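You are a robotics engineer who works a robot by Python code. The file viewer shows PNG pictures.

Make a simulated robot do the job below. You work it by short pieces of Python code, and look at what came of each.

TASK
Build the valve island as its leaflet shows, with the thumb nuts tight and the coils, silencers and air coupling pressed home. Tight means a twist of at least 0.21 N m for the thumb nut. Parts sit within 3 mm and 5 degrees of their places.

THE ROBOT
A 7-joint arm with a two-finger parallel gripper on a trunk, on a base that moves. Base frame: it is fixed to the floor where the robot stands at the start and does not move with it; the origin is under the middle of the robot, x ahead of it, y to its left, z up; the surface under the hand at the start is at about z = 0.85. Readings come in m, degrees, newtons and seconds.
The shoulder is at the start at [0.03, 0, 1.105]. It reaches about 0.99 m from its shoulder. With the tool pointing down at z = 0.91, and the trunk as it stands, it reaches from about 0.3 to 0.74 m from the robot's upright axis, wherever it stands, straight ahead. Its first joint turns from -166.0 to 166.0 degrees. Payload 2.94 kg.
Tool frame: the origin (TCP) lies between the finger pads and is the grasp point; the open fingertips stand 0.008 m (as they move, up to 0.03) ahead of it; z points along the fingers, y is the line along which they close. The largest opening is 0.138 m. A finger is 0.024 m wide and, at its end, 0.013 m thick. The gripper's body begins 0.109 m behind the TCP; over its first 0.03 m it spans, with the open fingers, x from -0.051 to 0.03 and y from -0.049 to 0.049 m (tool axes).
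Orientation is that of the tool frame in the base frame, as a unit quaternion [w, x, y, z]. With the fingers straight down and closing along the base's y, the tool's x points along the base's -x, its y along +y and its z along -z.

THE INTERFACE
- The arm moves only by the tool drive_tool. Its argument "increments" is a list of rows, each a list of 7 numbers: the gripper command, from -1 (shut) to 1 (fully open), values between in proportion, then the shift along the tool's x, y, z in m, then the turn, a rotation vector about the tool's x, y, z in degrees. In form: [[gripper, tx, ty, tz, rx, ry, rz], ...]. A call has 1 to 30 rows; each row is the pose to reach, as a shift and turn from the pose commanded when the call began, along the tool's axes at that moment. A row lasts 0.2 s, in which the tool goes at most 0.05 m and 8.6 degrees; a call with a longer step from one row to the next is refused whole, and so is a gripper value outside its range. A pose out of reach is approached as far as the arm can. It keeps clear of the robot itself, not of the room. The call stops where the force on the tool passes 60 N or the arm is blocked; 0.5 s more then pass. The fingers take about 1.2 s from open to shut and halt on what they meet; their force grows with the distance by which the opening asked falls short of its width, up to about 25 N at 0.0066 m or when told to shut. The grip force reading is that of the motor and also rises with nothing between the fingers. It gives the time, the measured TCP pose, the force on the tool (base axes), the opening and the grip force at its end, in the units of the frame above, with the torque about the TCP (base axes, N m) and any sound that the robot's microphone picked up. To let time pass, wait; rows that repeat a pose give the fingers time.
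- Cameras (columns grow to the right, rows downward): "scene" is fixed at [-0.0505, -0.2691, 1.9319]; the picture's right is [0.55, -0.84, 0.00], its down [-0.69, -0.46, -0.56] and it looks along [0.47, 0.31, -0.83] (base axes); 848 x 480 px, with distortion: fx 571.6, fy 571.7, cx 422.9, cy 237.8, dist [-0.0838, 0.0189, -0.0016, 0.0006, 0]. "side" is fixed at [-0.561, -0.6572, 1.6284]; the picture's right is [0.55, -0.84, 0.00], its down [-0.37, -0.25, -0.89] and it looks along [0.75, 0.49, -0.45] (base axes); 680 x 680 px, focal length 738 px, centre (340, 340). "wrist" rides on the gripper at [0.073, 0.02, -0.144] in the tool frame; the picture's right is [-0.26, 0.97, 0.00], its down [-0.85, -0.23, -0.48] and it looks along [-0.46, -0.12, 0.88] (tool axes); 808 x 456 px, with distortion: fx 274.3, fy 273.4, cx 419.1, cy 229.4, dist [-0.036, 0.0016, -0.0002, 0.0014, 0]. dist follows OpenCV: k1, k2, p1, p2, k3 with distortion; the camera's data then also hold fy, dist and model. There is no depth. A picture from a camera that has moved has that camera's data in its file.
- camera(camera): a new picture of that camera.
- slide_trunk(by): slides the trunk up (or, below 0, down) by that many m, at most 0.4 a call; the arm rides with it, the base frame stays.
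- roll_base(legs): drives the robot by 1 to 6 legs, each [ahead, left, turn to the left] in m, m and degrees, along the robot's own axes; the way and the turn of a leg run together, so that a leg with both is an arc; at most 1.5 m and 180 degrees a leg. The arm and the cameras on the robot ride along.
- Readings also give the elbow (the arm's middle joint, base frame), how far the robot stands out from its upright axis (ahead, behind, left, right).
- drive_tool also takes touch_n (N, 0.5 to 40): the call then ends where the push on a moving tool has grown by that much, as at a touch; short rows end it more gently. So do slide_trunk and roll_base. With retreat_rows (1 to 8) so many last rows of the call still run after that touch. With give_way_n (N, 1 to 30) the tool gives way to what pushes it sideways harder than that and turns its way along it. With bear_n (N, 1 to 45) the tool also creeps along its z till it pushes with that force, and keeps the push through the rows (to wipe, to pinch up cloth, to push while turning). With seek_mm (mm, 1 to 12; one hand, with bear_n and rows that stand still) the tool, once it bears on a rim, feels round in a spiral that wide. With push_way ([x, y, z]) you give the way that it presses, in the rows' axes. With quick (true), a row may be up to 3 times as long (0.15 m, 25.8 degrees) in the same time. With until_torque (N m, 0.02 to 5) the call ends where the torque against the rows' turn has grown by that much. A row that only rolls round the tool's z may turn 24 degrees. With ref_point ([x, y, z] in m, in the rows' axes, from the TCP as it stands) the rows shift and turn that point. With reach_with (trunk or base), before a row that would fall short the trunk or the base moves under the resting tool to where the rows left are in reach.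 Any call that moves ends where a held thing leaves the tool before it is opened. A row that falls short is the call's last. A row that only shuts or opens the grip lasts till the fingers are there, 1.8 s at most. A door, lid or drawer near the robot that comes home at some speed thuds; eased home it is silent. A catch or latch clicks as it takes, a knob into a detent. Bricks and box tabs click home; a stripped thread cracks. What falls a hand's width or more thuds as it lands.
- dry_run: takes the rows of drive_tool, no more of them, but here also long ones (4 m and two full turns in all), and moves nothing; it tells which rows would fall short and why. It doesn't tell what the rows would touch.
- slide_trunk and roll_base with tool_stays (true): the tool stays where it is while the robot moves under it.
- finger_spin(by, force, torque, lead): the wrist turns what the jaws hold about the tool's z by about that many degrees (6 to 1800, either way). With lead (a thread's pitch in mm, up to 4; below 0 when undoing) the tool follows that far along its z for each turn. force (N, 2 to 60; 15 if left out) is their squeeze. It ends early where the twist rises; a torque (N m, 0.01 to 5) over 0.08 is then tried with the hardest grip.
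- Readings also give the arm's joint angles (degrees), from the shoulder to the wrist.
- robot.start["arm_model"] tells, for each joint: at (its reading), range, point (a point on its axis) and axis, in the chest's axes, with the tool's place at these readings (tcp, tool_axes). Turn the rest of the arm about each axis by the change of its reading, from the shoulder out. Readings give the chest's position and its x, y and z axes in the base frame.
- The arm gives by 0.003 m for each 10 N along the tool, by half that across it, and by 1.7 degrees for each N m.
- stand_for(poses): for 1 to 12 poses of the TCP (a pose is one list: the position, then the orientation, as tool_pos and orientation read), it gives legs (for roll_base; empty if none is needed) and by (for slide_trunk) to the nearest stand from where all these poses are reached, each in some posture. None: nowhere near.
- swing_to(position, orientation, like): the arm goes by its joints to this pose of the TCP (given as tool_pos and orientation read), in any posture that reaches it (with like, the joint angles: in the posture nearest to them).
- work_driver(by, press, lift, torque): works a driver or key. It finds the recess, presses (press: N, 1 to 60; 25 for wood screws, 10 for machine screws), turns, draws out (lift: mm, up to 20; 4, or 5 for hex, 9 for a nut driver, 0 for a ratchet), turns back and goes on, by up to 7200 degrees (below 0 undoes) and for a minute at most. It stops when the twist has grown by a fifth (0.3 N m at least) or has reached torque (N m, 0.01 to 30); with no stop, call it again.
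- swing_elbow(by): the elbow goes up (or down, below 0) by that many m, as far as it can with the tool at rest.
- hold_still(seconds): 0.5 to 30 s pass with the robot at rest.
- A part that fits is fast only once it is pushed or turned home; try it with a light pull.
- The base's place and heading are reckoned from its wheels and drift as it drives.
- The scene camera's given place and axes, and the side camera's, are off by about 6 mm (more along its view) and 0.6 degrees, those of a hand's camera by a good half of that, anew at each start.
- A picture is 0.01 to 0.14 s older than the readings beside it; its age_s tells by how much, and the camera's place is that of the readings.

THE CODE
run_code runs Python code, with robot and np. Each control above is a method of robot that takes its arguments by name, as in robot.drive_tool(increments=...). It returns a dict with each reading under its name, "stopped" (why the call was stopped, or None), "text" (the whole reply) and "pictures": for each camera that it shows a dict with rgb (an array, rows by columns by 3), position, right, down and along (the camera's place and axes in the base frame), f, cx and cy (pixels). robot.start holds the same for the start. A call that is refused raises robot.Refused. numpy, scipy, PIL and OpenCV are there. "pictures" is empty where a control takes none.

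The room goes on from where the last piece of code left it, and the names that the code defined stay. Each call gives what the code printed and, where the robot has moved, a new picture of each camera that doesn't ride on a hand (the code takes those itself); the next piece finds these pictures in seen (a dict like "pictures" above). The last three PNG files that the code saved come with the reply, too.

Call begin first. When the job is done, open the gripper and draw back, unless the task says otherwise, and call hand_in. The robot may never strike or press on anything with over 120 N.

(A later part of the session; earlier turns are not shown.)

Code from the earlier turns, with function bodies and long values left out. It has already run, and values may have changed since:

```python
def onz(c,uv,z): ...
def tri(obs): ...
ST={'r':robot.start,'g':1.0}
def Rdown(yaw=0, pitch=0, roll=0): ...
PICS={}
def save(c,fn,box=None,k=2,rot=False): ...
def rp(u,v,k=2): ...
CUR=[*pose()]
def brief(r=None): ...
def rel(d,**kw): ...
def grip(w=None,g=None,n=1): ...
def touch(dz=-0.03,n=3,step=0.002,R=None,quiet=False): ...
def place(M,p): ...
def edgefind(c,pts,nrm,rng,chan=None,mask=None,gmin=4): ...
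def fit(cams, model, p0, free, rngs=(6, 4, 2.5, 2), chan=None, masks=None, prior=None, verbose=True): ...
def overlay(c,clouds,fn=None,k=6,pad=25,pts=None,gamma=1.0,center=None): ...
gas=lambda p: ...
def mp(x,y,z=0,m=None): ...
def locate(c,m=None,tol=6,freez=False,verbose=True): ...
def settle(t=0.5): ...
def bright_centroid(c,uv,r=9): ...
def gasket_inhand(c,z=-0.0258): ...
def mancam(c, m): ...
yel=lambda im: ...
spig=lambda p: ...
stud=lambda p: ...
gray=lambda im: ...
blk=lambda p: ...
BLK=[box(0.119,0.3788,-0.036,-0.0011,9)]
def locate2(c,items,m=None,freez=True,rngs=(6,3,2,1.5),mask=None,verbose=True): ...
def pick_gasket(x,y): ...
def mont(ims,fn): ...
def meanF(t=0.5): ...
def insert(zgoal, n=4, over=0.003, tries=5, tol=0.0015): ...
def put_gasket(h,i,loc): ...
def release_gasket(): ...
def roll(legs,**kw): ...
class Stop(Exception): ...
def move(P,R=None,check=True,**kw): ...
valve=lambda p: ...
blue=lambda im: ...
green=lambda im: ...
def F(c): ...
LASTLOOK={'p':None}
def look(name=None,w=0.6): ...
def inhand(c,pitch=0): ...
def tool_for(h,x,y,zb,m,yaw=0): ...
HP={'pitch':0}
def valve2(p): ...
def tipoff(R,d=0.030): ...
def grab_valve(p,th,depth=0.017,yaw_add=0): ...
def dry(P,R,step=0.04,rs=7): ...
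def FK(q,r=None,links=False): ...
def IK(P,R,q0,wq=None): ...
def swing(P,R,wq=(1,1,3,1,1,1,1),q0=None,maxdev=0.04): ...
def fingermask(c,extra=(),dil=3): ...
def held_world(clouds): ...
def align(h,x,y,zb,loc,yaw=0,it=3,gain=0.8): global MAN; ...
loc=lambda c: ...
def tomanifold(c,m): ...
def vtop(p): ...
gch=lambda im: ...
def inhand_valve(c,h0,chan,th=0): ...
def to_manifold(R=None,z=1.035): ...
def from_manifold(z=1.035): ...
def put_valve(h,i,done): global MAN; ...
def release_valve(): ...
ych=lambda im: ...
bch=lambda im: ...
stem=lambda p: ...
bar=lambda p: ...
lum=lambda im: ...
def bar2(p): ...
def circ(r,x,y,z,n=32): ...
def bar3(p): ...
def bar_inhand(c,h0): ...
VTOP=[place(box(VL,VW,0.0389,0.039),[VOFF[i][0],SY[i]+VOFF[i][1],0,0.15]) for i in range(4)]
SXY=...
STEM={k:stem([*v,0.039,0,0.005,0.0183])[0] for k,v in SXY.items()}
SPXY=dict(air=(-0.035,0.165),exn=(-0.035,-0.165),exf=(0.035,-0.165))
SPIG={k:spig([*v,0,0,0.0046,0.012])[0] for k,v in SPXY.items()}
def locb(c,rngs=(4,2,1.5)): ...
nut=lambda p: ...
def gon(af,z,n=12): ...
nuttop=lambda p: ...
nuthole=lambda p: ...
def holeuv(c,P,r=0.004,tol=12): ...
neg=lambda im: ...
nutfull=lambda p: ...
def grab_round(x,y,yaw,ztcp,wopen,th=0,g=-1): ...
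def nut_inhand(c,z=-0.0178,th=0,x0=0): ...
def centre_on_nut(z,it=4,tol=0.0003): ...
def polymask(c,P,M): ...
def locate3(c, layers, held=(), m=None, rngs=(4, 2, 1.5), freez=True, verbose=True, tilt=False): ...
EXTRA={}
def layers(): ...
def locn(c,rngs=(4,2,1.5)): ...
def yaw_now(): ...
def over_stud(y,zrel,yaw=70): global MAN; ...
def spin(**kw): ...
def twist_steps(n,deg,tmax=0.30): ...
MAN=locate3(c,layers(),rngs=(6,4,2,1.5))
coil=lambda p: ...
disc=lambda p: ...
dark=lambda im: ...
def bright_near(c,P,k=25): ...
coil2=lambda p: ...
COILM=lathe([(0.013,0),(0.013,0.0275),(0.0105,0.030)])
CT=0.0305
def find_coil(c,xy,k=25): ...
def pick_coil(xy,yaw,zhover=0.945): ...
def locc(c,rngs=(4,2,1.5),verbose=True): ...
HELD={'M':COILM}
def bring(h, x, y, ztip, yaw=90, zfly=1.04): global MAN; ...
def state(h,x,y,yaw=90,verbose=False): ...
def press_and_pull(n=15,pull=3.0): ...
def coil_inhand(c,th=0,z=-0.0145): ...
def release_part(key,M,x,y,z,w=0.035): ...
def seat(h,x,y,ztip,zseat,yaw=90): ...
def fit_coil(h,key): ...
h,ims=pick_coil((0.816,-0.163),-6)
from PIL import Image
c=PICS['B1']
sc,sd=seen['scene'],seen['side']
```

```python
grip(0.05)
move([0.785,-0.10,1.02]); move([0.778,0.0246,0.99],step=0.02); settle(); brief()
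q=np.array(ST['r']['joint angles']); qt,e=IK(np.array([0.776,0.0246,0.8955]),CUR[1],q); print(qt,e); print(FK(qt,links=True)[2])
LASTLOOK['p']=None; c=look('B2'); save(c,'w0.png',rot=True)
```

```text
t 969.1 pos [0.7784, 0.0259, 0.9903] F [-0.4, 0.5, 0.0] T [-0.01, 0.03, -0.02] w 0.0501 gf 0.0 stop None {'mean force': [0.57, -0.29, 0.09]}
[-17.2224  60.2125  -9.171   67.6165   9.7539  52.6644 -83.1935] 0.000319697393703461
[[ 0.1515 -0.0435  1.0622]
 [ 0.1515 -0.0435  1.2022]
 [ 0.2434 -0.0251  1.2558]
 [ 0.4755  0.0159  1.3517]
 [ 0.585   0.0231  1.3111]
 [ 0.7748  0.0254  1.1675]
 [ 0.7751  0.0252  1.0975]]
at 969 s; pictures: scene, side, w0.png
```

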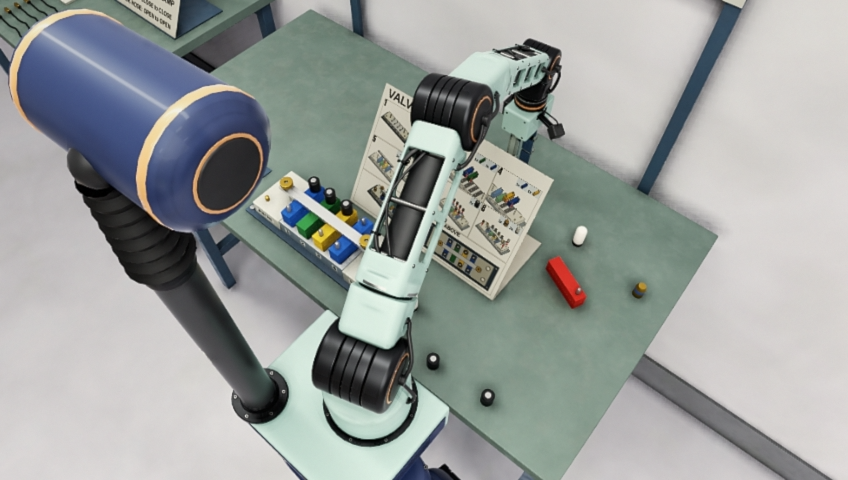

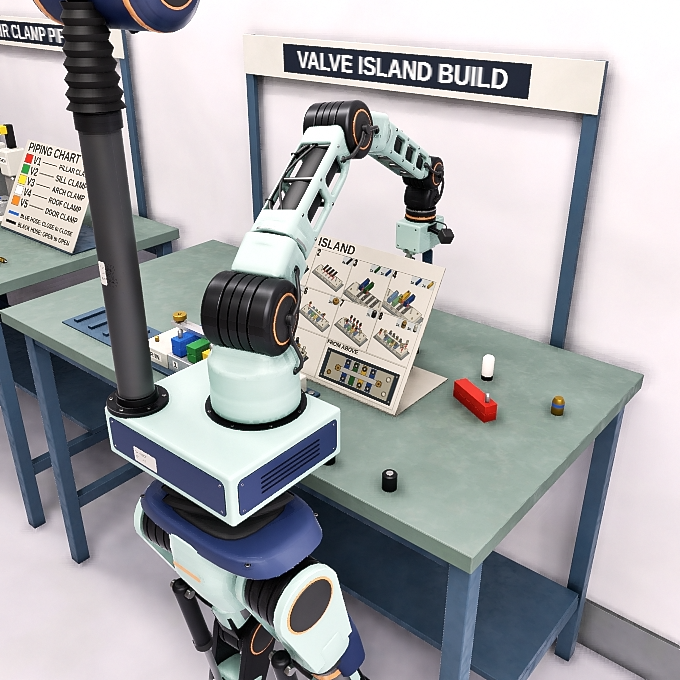

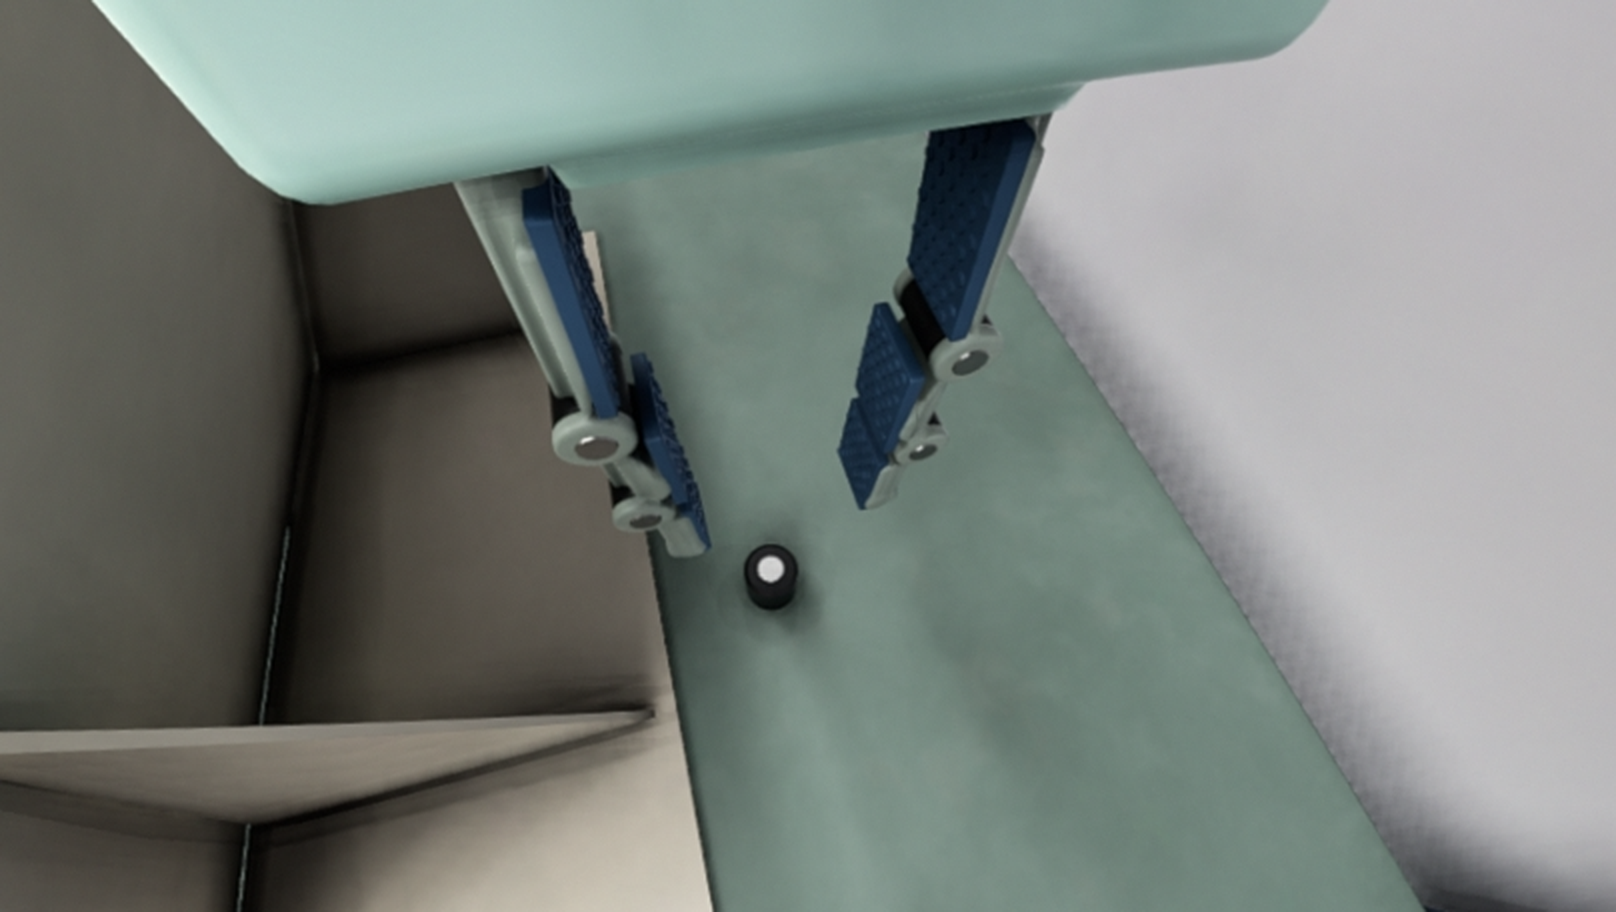

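```python
h,ims=pick_coil((0.776,0.0246),84)
move([0.785,-0.10,1.02]); move([0.78,-0.22,1.045]); mont(ims,'w0.png'); print(h)
```

```text
coil at [0.7764 0.0257 0.881  0.     0.006 ]
  coil in hand: disc [-0.0449  0.0444  6.0244] body [ 0.0611 -0.0905]
t 976.2 pos [0.7768, 0.0264, 0.8959] F [-0.2, 0.1, 0.0] T [0.0, 0.04, 0.0] w 0.0255 gf 25.0 stop None {'mean force': [-0.24, 0.16, -0.11]}
  coil in hand: disc [0.0122 0.4944 6.0027] body [0.1022 0.4516]
[ 0.      0.0005 -0.045   0.    ]
at 981 s; pictures: scene, side, w0.png
```

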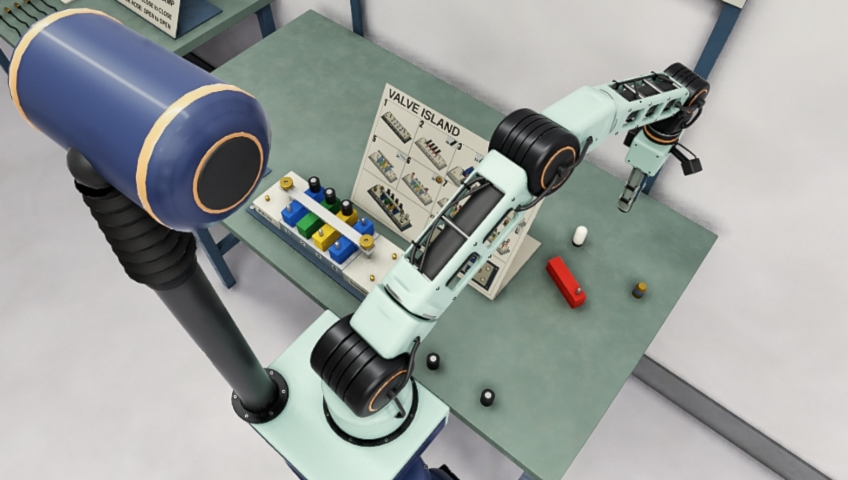

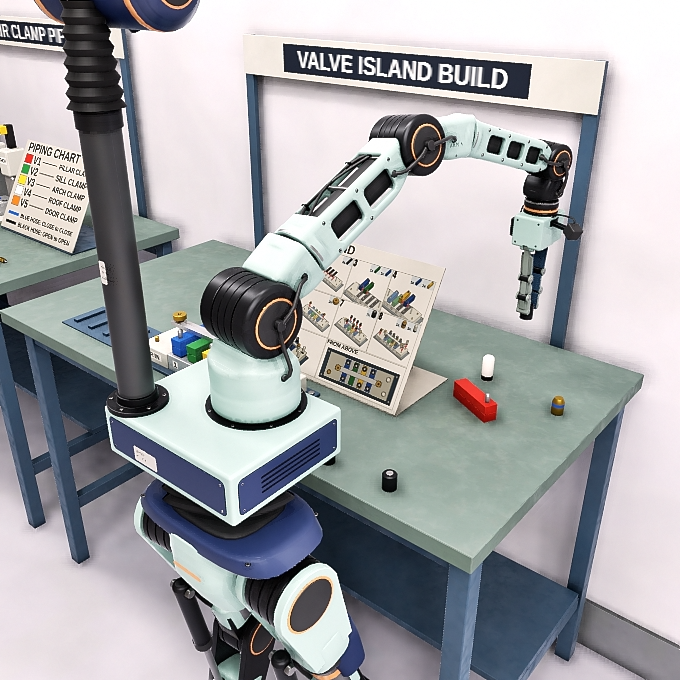

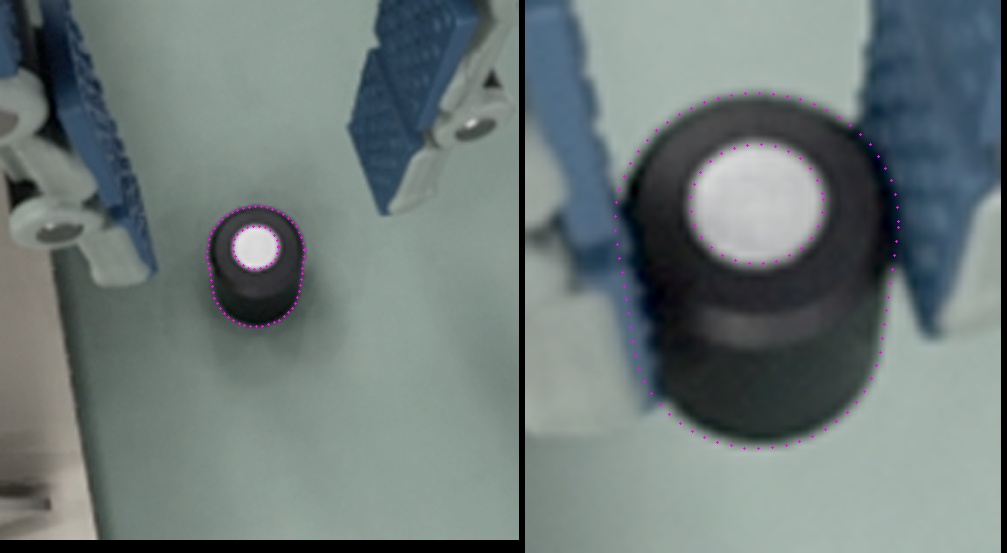

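```python
move([0.62,-0.25,1.045],Rdown(60)); to_manifold(Rdown(40),1.045); im=fit_coil(h,(3,1)); mont([im],'w0.png'); print(MAN)
```

```text
loc [ 0.4478  0.3108  0.8971 -5.9131] n 685 med 0.32 inl 0.68
loc [ 0.4473  0.3093  0.8964 -5.7551] n 677 med 0.35 inl 0.66
  corr mm [-0.45 -1.06 -3.76] rot [-0.06 -0.03  0.19]
loc [ 0.4472  0.3099  0.8965 -5.5537] n 679 med 0.33 inl 0.67
  corr mm [0.   0.37 0.16] rot [-0.   0.   0.2]
loc [ 0.4468  0.31    0.8967 -5.3459] n 680 med 0.37 inl 0.67
  corr mm [-0.04  0.33  0.15] rot [ 0.   -0.    0.21]
  down: stopped True heard None F [-0.31 -0.09 -0.47]
  underside at 54.0 mm; xy off [0.5  0.15] reading z 0.9967
  again: heard snap F [-2.69 -0.87 -0.17]
  underside at 39.0 mm; xy off [0.85 0.45] reading z 0.981
  press: stopped True dz 0.0 None
  pull: stopped True dz 0.0 F [-0.21 -0.44 -0.46] None
  underside at 39.2 mm; xy off [0.68 0.29] reading z 0.981
  held fast: True heard snap
[ 0.4468  0.31    0.8967 -5.3459  0.05    0.014 ]
at 1010 s; pictures: scene, side, w0.png
```

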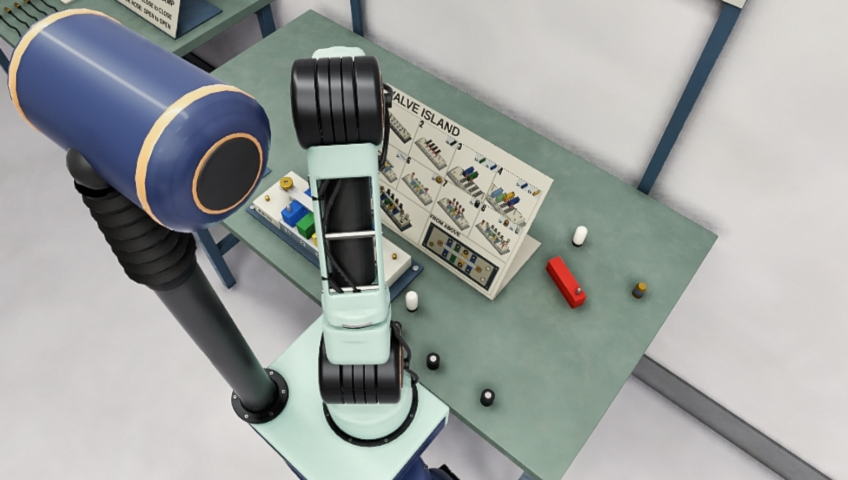

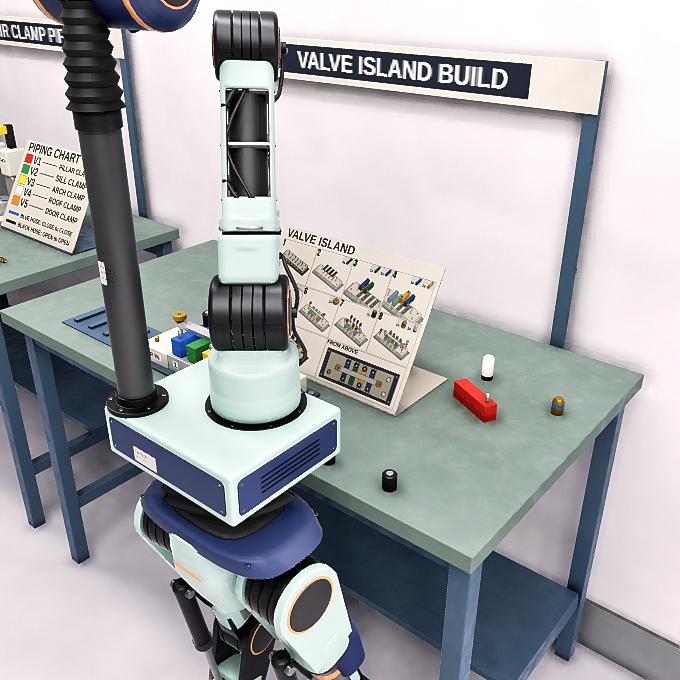

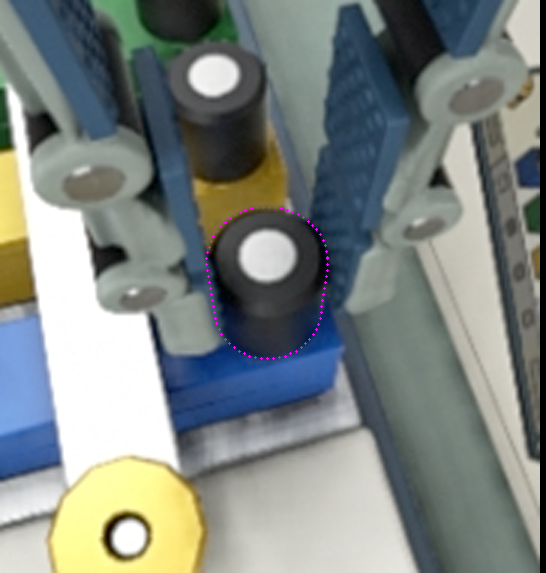

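```python
from_manifold(1.045); move([0.53,-0.10,1.045]) if False else None
settle(); LASTLOOK['p']=None; c=look('N0'); save(c,'w1.png',rot=True)
roll([[-0.125,0,0]]); settle(); LASTLOOK['p']=None; c=look('N1'); save(c,'w0.png',rot=True); print(ST['r']['joint angles'],ST['r']['chest position'])
```

```text
t 1010.2 pos [0.4806, 0.2312, 1.0433] F [0.1, 0.5, -0.5] T [0.01, 0.0, 0.0] w 0.0349 gf 0.1 stop None {'mean force': [0.17, -0.11, 0.11]}
   reading-cmd mm [ 0.6  0.4 -1.7] deg [ 0.    0.09 -0.11]
base [-0.0069, -0.0248, -5.6] dt 1.1
t 1017.8 pos [0.3657, -0.1867, 1.0452] F [-0.8, -0.2, -0.2] T [-0.02, -0.14, 0.01] w 0.0349 gf 0.1 stop None {}
[-8.6, 14.7, -30.3, 123.3, 10.7, 44.5, -28.7] [-0.0069, -0.0265, 1.2027]
at 1018 s; pictures: scene, side, w1.png, w0.png
```

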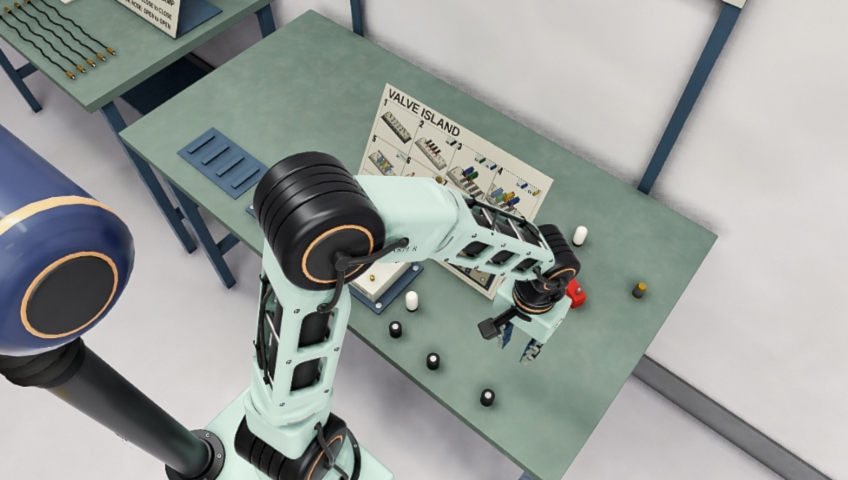

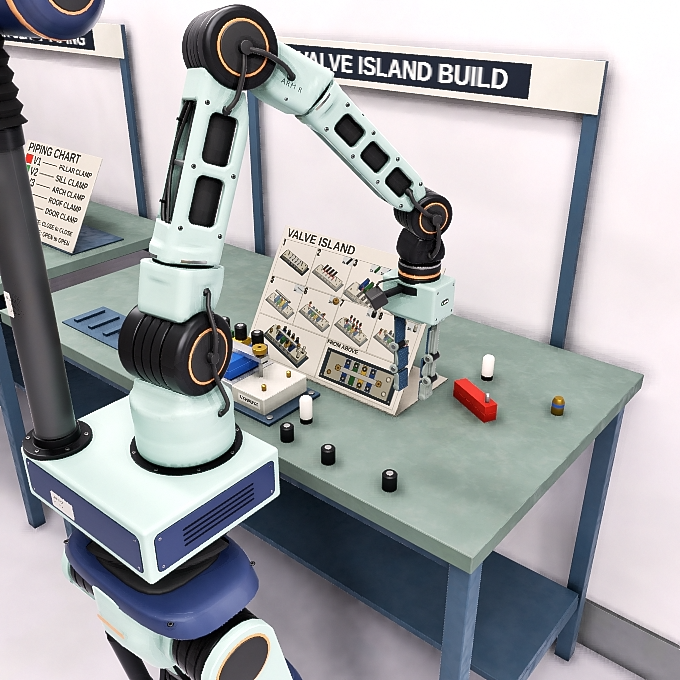

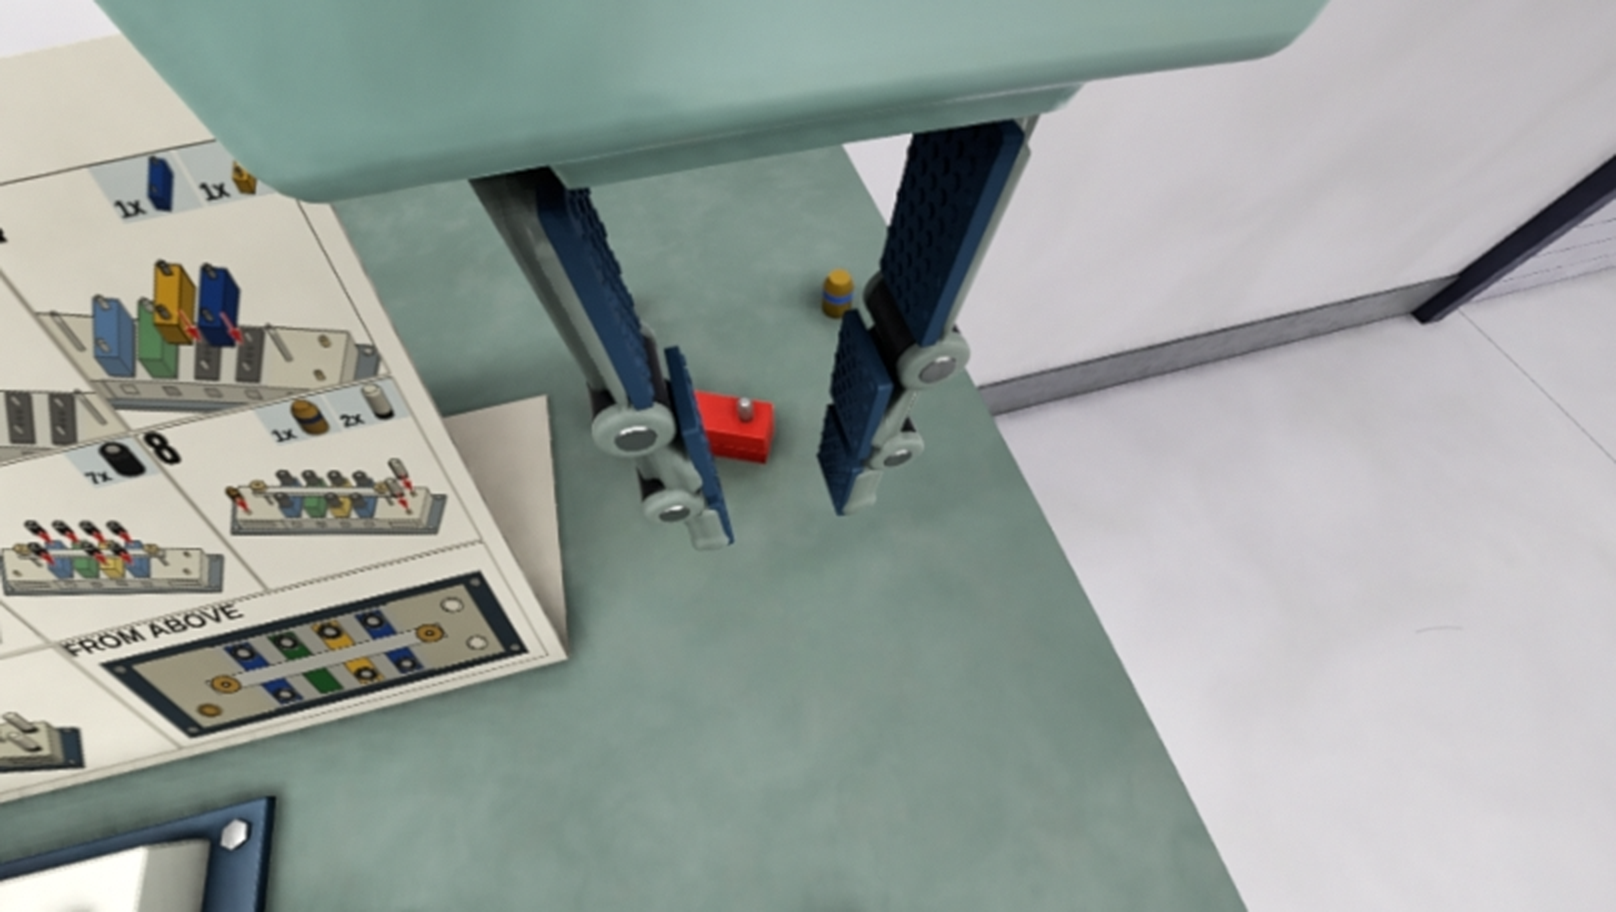

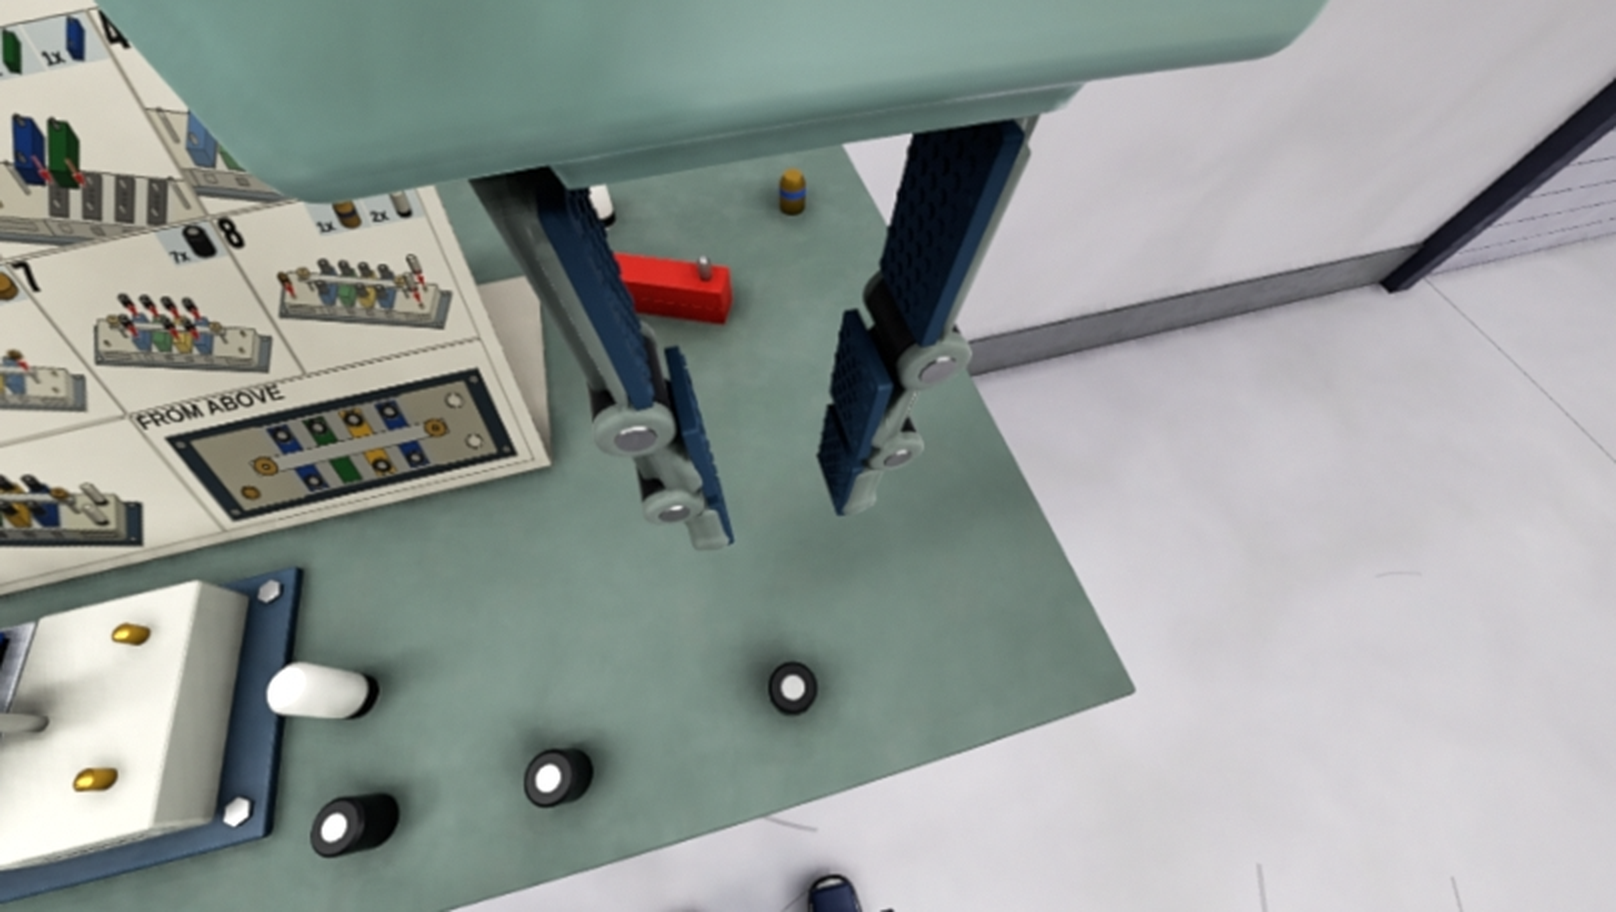

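```python
c=PICS['N1']
NC=[onz(c,rp(*uv),0.881) for uv in [(334,827),(548,778),(792,687)]]; print(NC)
for k,uv in dict(exn=(84,780),exf=(122,633)).items(): print(k,onz(c,rp(*uv),0.8965+0.011),mp(*SPXY[k],0.011))
print('sil1 top',onz(c,rp(285,689),0.8505+0.048))
for p in NC:
    for yaw in (-6,40,84): print(np.round(p,3),yaw,dry(np.array([p[0],p[1],0.8955]),Rdown(yaw))[:90])
print(dry(np.array([0.76,-0.16,0.91]),Rdown(-6))); print(dry(np.array([0.703,-0.335,0.905]),Rdown(-6)))
```

```text
[array([0.3392, 0.0511, 0.881 ]), array([ 0.3249, -0.0502,  0.881 ]), array([ 0.3215, -0.1763,  0.881 ])]
exn [0.3938 0.1474 0.9075] [0.3966 0.149  0.9077]
exf [0.4625 0.1402 0.9075] [0.4663 0.1425 0.9077]
sil1 top [0.4072 0.062  0.8985]
[0.339 0.051 0.881] -6 every row is in reach
[0.339 0.051 0.881] 40 every row is in reach
[0.339 0.051 0.881] 84 every row is in reach
[ 0.325 -0.05   0.881] -6 every row is in reach
[ 0.325 -0.05   0.881] 40 every row is in reach
[ 0.325 -0.05   0.881] 84 every row is in reach
[ 0.322 -0.176  0.881] -6 every row is in reach
[ 0.322 -0.176  0.881] 40 every row is in reach
[ 0.322 -0.176  0.881] 84 every row is in reach
would fall short: row 11 (row 11: the arm is stretched; short by 0.04 m and 0.0 degrees; no clear posture reaches the last pose from here; it does with the base 0.1 m ahead and 0.0 to the left; it does with the tool turned by [-3.0, -30.0, 0.0] degrees about the base axes; with reach_with the robot looks for a place from which the rows are in reach)
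would fall short: row 10 (row 10: the arm is stretched; short by 0.036 m and 0.0 degrees; no clear posture reaches the last pose from here; it does with the base 0.1 m ahead and 0.0 to the left; it does with the tool turned by [-3.0, -30.0, 0.0] degrees about the base axes; with reach_with the robot looks for a place from which the rows are in reach)
at 1018 s; pictures: scene, side
```

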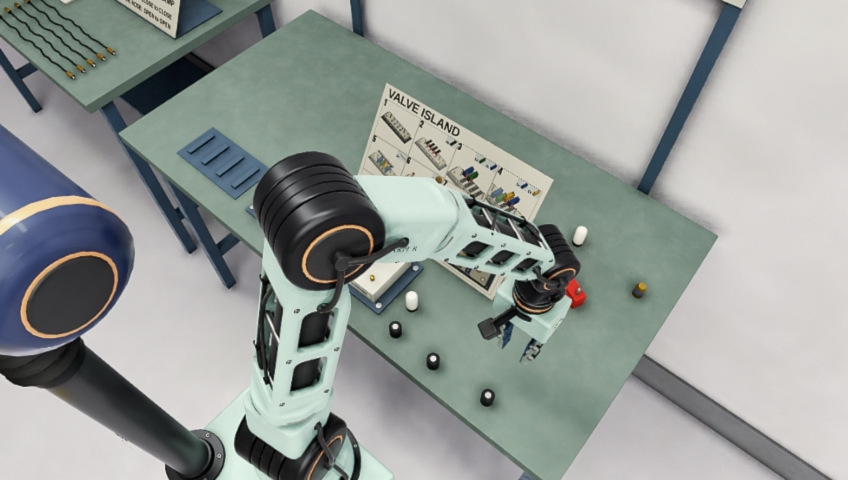

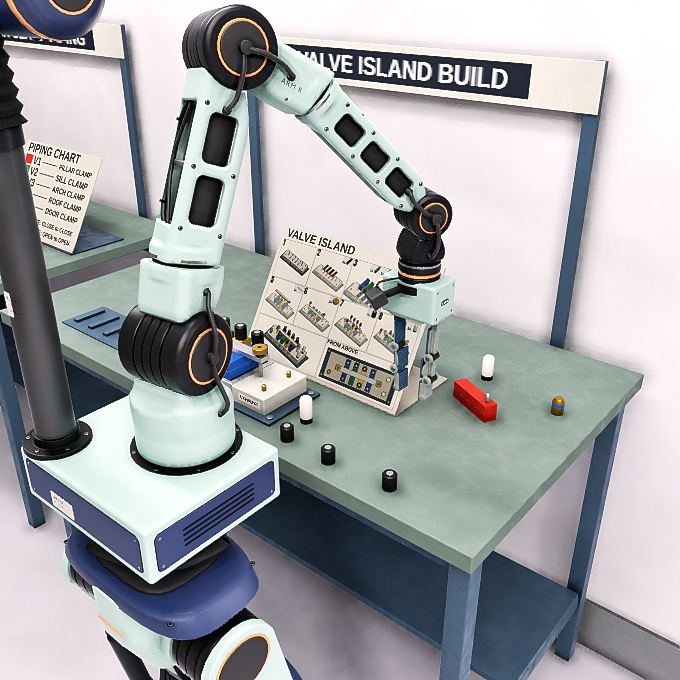

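```python
MAN[:2]+=[-0.003,-0.002]
move([0.36,-0.185,0.98])
h,ims=pick_coil(NC[2][:2],-6)
move([0.39,-0.12,1.01]); move([0.41,0.0,1.03],Rdown(40)); move([0.41,0.15,1.04],Rdown(84))
x,y=SXY[(0,-1)]; P,R=tool_for(h,x,y,0.0573+0.028,MAN,90); move([P[0],P[1],1.04],R); settle(); LASTLOOK['p']=None
c=look('M1'); HELD['M']=COILM; m=locc(c,(8,6,4,2,1.5)); print(m-MAN)
ims.append(overlay(c,[place(STEM[k],m) for k in STEM if k not in EXTRA]+[place(SPIG[k],m) for k in SPIG]+[place(T,m) for T in VTOP]+[place(BLK[0],m)],'w1.png',k=3,pad=30,gamma=0.8)); mont(ims[:2],'w0.png'); print(ST['r']['joint angles'])
```

```text
coil at [ 0.3213 -0.177   0.881   0.      0.0061]
  coil in hand: disc [1.0919 0.5726 6.095 ] body [1.2158 0.4955]
t 1027.6 pos [0.3224, -0.1753, 0.8942] F [-1.2, -0.1, -0.1] T [0.03, -0.02, -0.03] w 0.0255 gf 25.2 stop None {'mean force': [0.07, -0.29, 0.16]}
  coil in hand: disc [-0.0911  0.25    6.0854] body [-0.0655  0.3036]
loc [ 0.4456  0.3105  0.8938 -5.6329] n 864 med 0.2 inl 0.88
[ 0.0018  0.0025 -0.0029 -0.287   0.      0.    ]
[-51.3, 38.9, 2.0, 81.9, -1.6, 59.2, -36.4]
at 1037 s; pictures: scene, side, w1.png, w0.png
```

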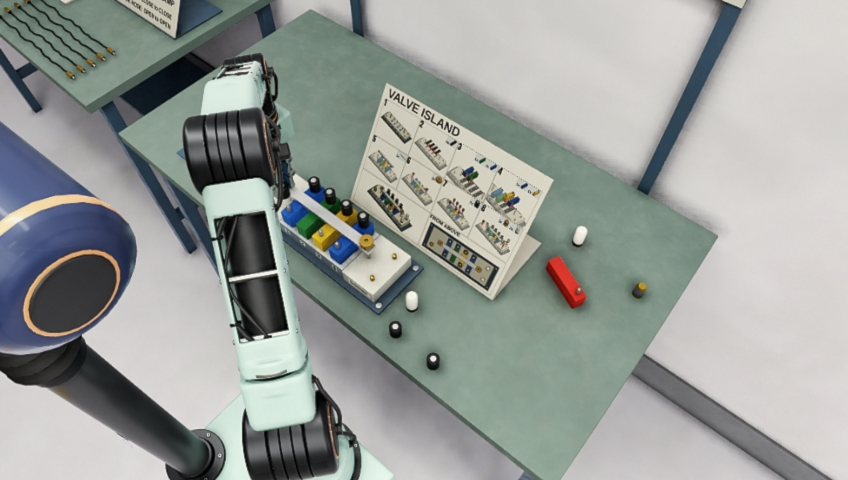

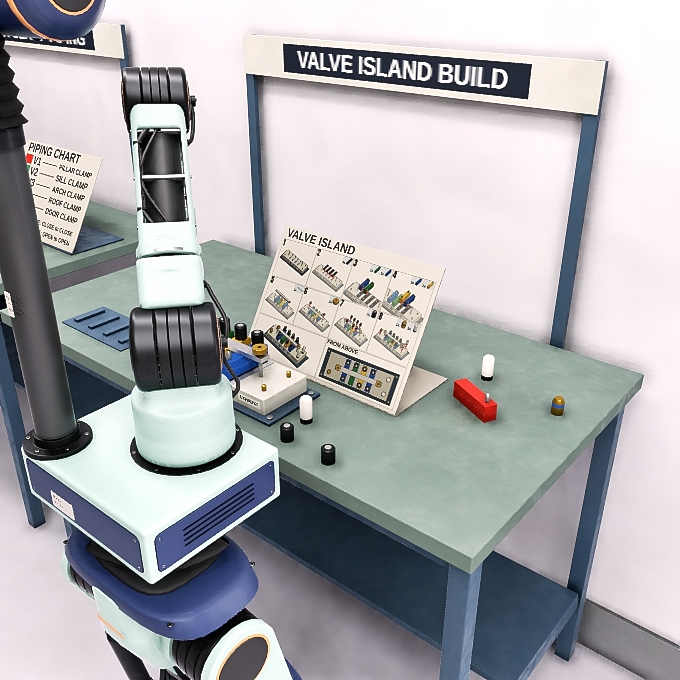

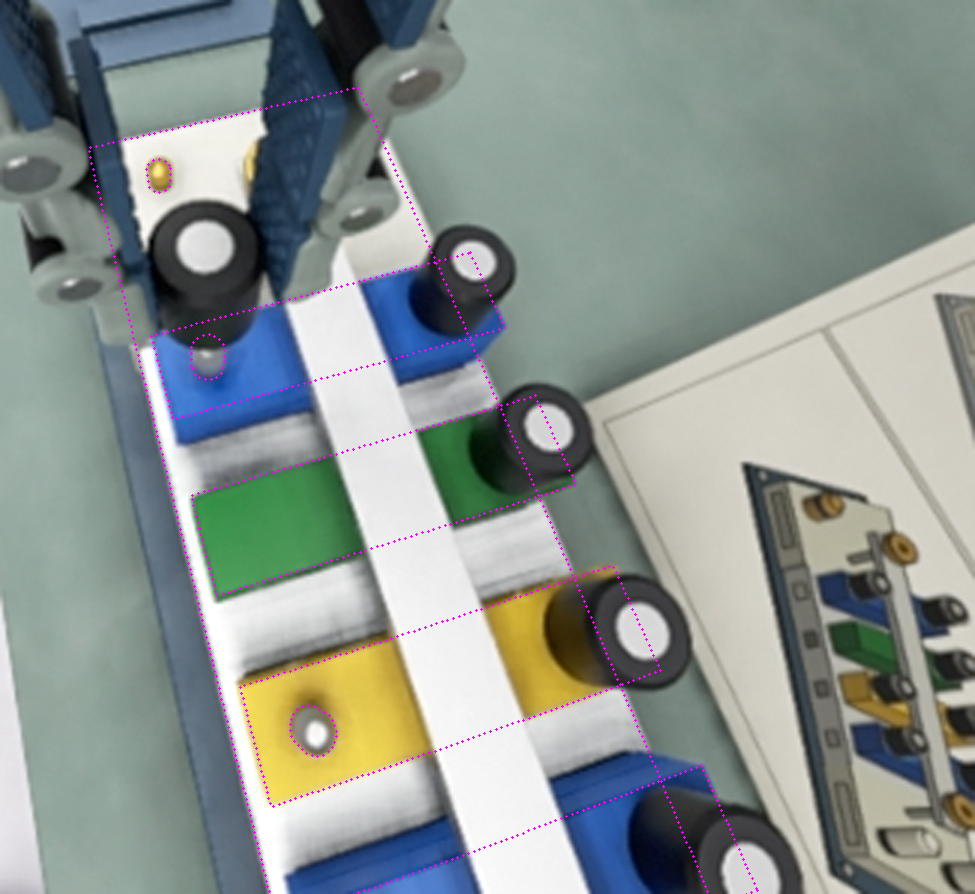

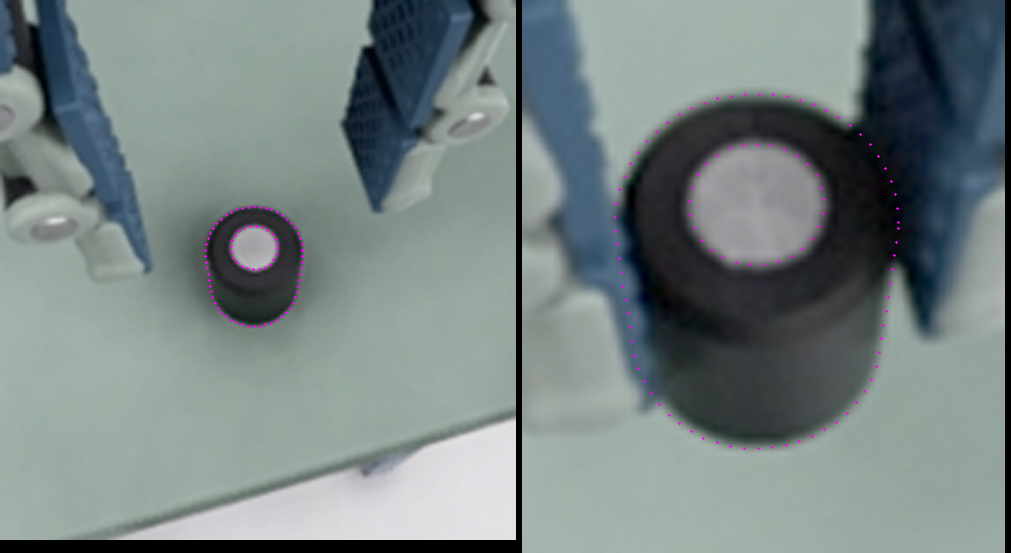

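```python
MAN=m.copy()
def coil_h(c):
    ci=inhand(c,0); out=[]
    a=fit([ci],disc,[h[0],h[1],-0.0145,0,0.006],[0,1,4],chan=lum,rngs=(3,2),verbose=False)
    b=fit([ci],disc,[a[0],a[1],-0.0145,0,0.00601],[0,1,2],chan=lum,rngs=(3,2),verbose=False)
    d=fit([ci],lambda p:[place(COILM,p)],[b[0],b[1],b[2]-CT,0],[0,1,2],chan=dark,rngs=(3,2),masks=[fingermask(c,dil=1)],verbose=False)
    print(a*1000,b*1000,d*1000,CT); return b
b=coil_h(c); b=coil_h(look()); b=coil_h(look())
```

```text
[ -0.1215   0.3668 -14.5      0.       5.9461] [  0.651    0.1602 -16.1777   0.       6.01  ] [  0.6108   0.0799 -46.5797   0.    ] 0.0305
[ -0.122    0.3684 -14.5      0.       5.9479] [  0.6285   0.1677 -16.1296   0.       6.01  ] [  0.606    0.0831 -46.5729   0.    ] 0.0305
[ -0.1187   0.3699 -14.5      0.       5.945 ] [  0.6681   0.1595 -16.2088   0.       6.01  ] [  0.6013   0.0775 -46.5648   0.    ] 0.0305
at 1037 s; pictures: none, as the robot has not moved
```

```python
h=np.array([-0.0005,0.0004,-0.044,0]); im=fit_coil(h,(0,-1)); mont([im],'w0.png'); print(MAN)
```

```text
loc [ 0.4455  0.3104  0.8942 -5.7153] n 876 med 0.18 inl 0.87
loc [ 0.4462  0.3109  0.8935 -5.7389] n 922 med 0.22 inl 0.86
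  corr mm [ 1.06  0.53 -4.24] rot [ 0.14 -0.21 -0.06]
loc [ 0.4459  0.3117  0.8943 -5.7532] n 930 med 0.14 inl 0.9
  corr mm [0.05 1.04 0.78] rot [-0.   -0.   -0.01]
loc [ 0.4457  0.3111  0.8946 -5.7897] n 943 med 0.17 inl 0.87
  corr mm [-0.15 -0.31  0.29] rot [ 0.   -0.   -0.04]
  down: stopped True heard None F [ 0.32 -1.45 -0.54]
  underside at 56.2 mm; xy off [0.21 0.53] reading z 0.9949
Traceback (most recent call last):
  File "code116", line 1, in <module>
    h=np.array([-0.0005,0.0004,-0.044,0]); im=fit_coil(h,(0,-1)); mont([im],'w0.png'); print(MAN)
                                              ~~~~~~~~^^^^^^^^^^
  File "code102", line 29, in fit_coil
    bring(h,x,y,0.0573); c=seat(h,x,y,0.0573,0.039)
                           ~~~~^^^^^^^^^^^^^^^^^^^^
  File "code102", line 19, in seat
    if zb>ztip-0.002: raise Stop('sitting on the tip')
                      ^^^^^^^^^^^^^^^^^^^^^^^^^^^^^^^^
Stop: sitting on the tip
at 1046 s; pictures: scene, side
```

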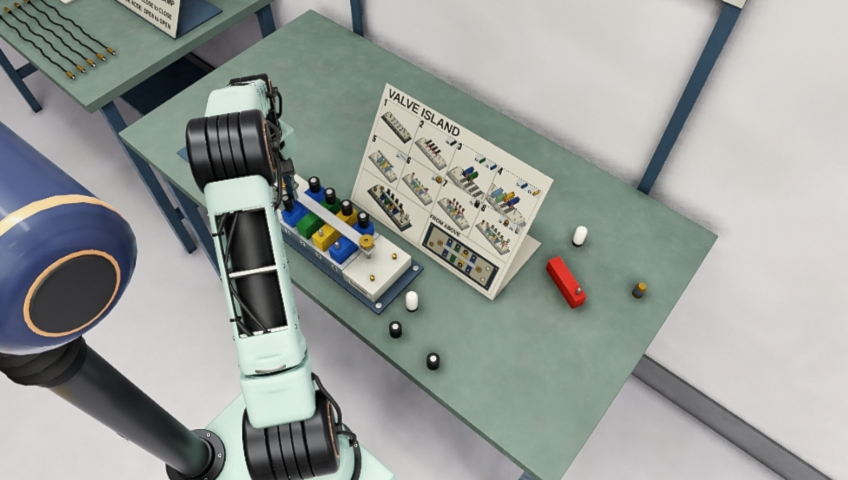

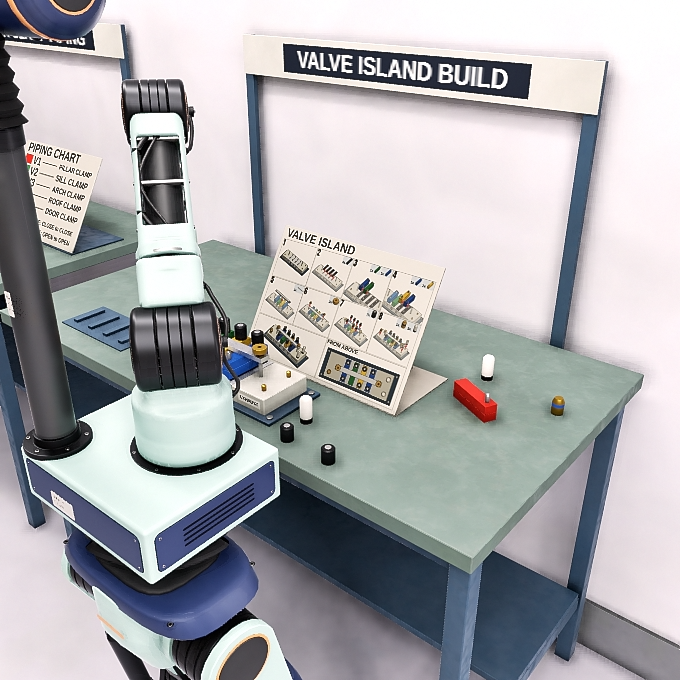

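```python
x,y=SXY[(0,-1)]
rel([0.0001,-0.0007,0],step=0.001); print(meanF())
r=touch(-0.021,5,0.001,quiet=True); print(r['stopped'],r.get('heard'),meanF()); c,m,zb=state(h,x,y,90)
overlay(c,[place(COILM,[*mp(x,y,zb),0])],'w0.png',k=4,pad=70,gamma=0.7);
```

```text
[ 0.07 -1.59 -0.56]
stopped in row 19: the force on the tool changed by as much as was asked; the commanded pose now lies on the row's line, as far along as the tool got snap [-0.18 -1.55  0.  ]
  underside at 41.5 mm; xy off [0.3  0.81] reading z 0.9804
at 1051 s; pictures: scene, side, w0.png
```

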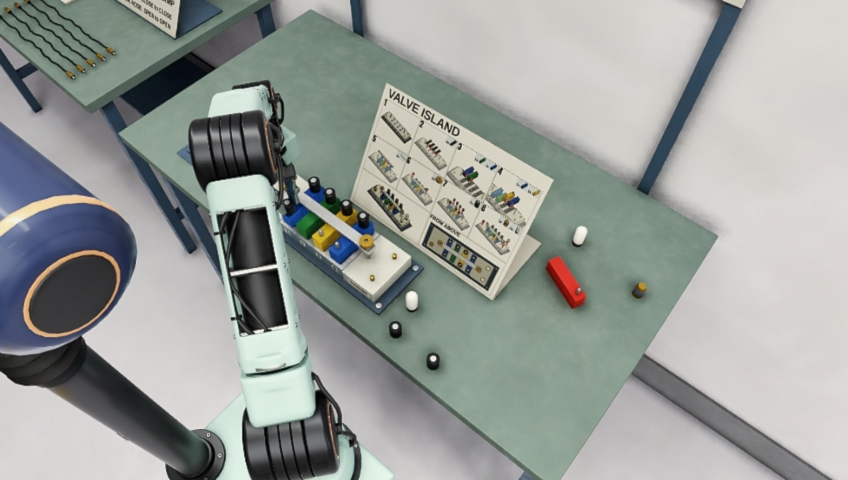

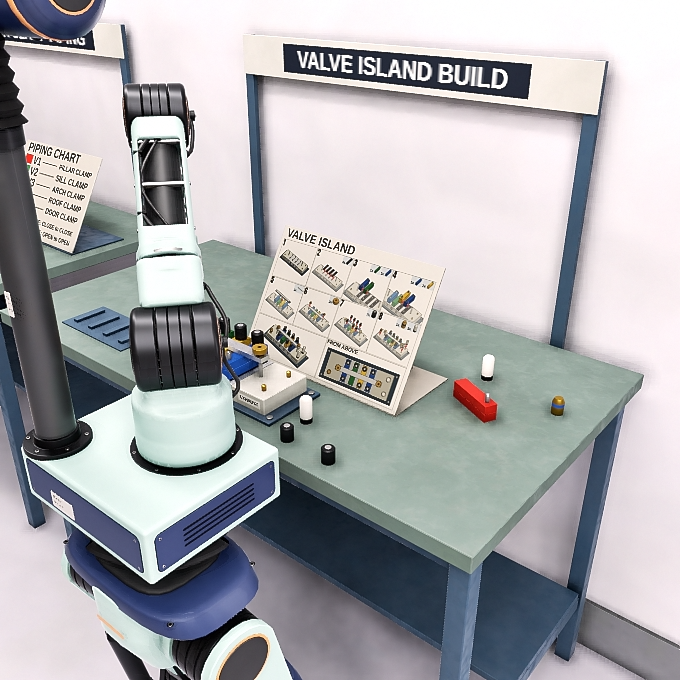

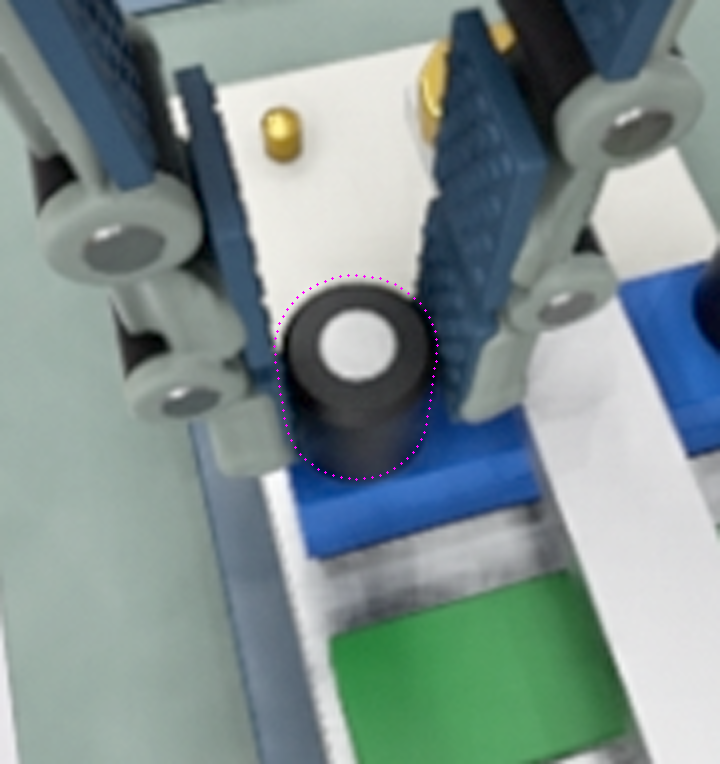

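```python
h=np.array([0.0006,0.0002,-0.0465,0])
ok=press_and_pull(); c,m,zb=state(h,x,y,90); print(ok); assert ok
im=overlay(c,[place(COILM,[*mp(x,y,0.039),0])],k=3,pad=70,gamma=0.7)
release_part((0,-1),COILM,x,y,0.039)
def back_near():
    move([0.41,0.15,1.04]); move([0.41,0.0,1.02],Rdown(40)); 
back_near(); move([0.37,-0.04,0.98],Rdown(30))
h,ims=pick_coil(NC[1][:2],30); b=coil_h(look()); mont([im]+ims,'w0.png')
```

```text
press: stopped True dz -0.1 None
  pull: stopped True dz 0.0 F [-1.64 -2.6  -0.12] None
  underside at 38.8 mm; xy off [-0.04 -0.44] reading z 0.9803
True
coil at [ 0.3247 -0.0493  0.881   0.      0.0061]
  coil in hand: disc [0.7193 0.1982 6.0961] body [0.8464 0.209 ]
t 1073.5 pos [0.3246, -0.0508, 0.8942] F [-0.4, 0.1, -0.1] T [-0.01, 0.01, 0.04] w 0.026 gf 25.1 stop None {'mean force': [-0.03, -0.11, -0.08]}
  coil in hand: disc [0.7899 0.1888 6.1089] body [0.9033 0.3295]
[  0.7856   0.1895 -14.5      0.       6.1132] [ -0.4458   0.5177 -11.8587   0.       6.01  ] [  1.2694   0.1808 -45.8779   0.    ] 0.0305
at 1076 s; pictures: scene, side, w0.png
```

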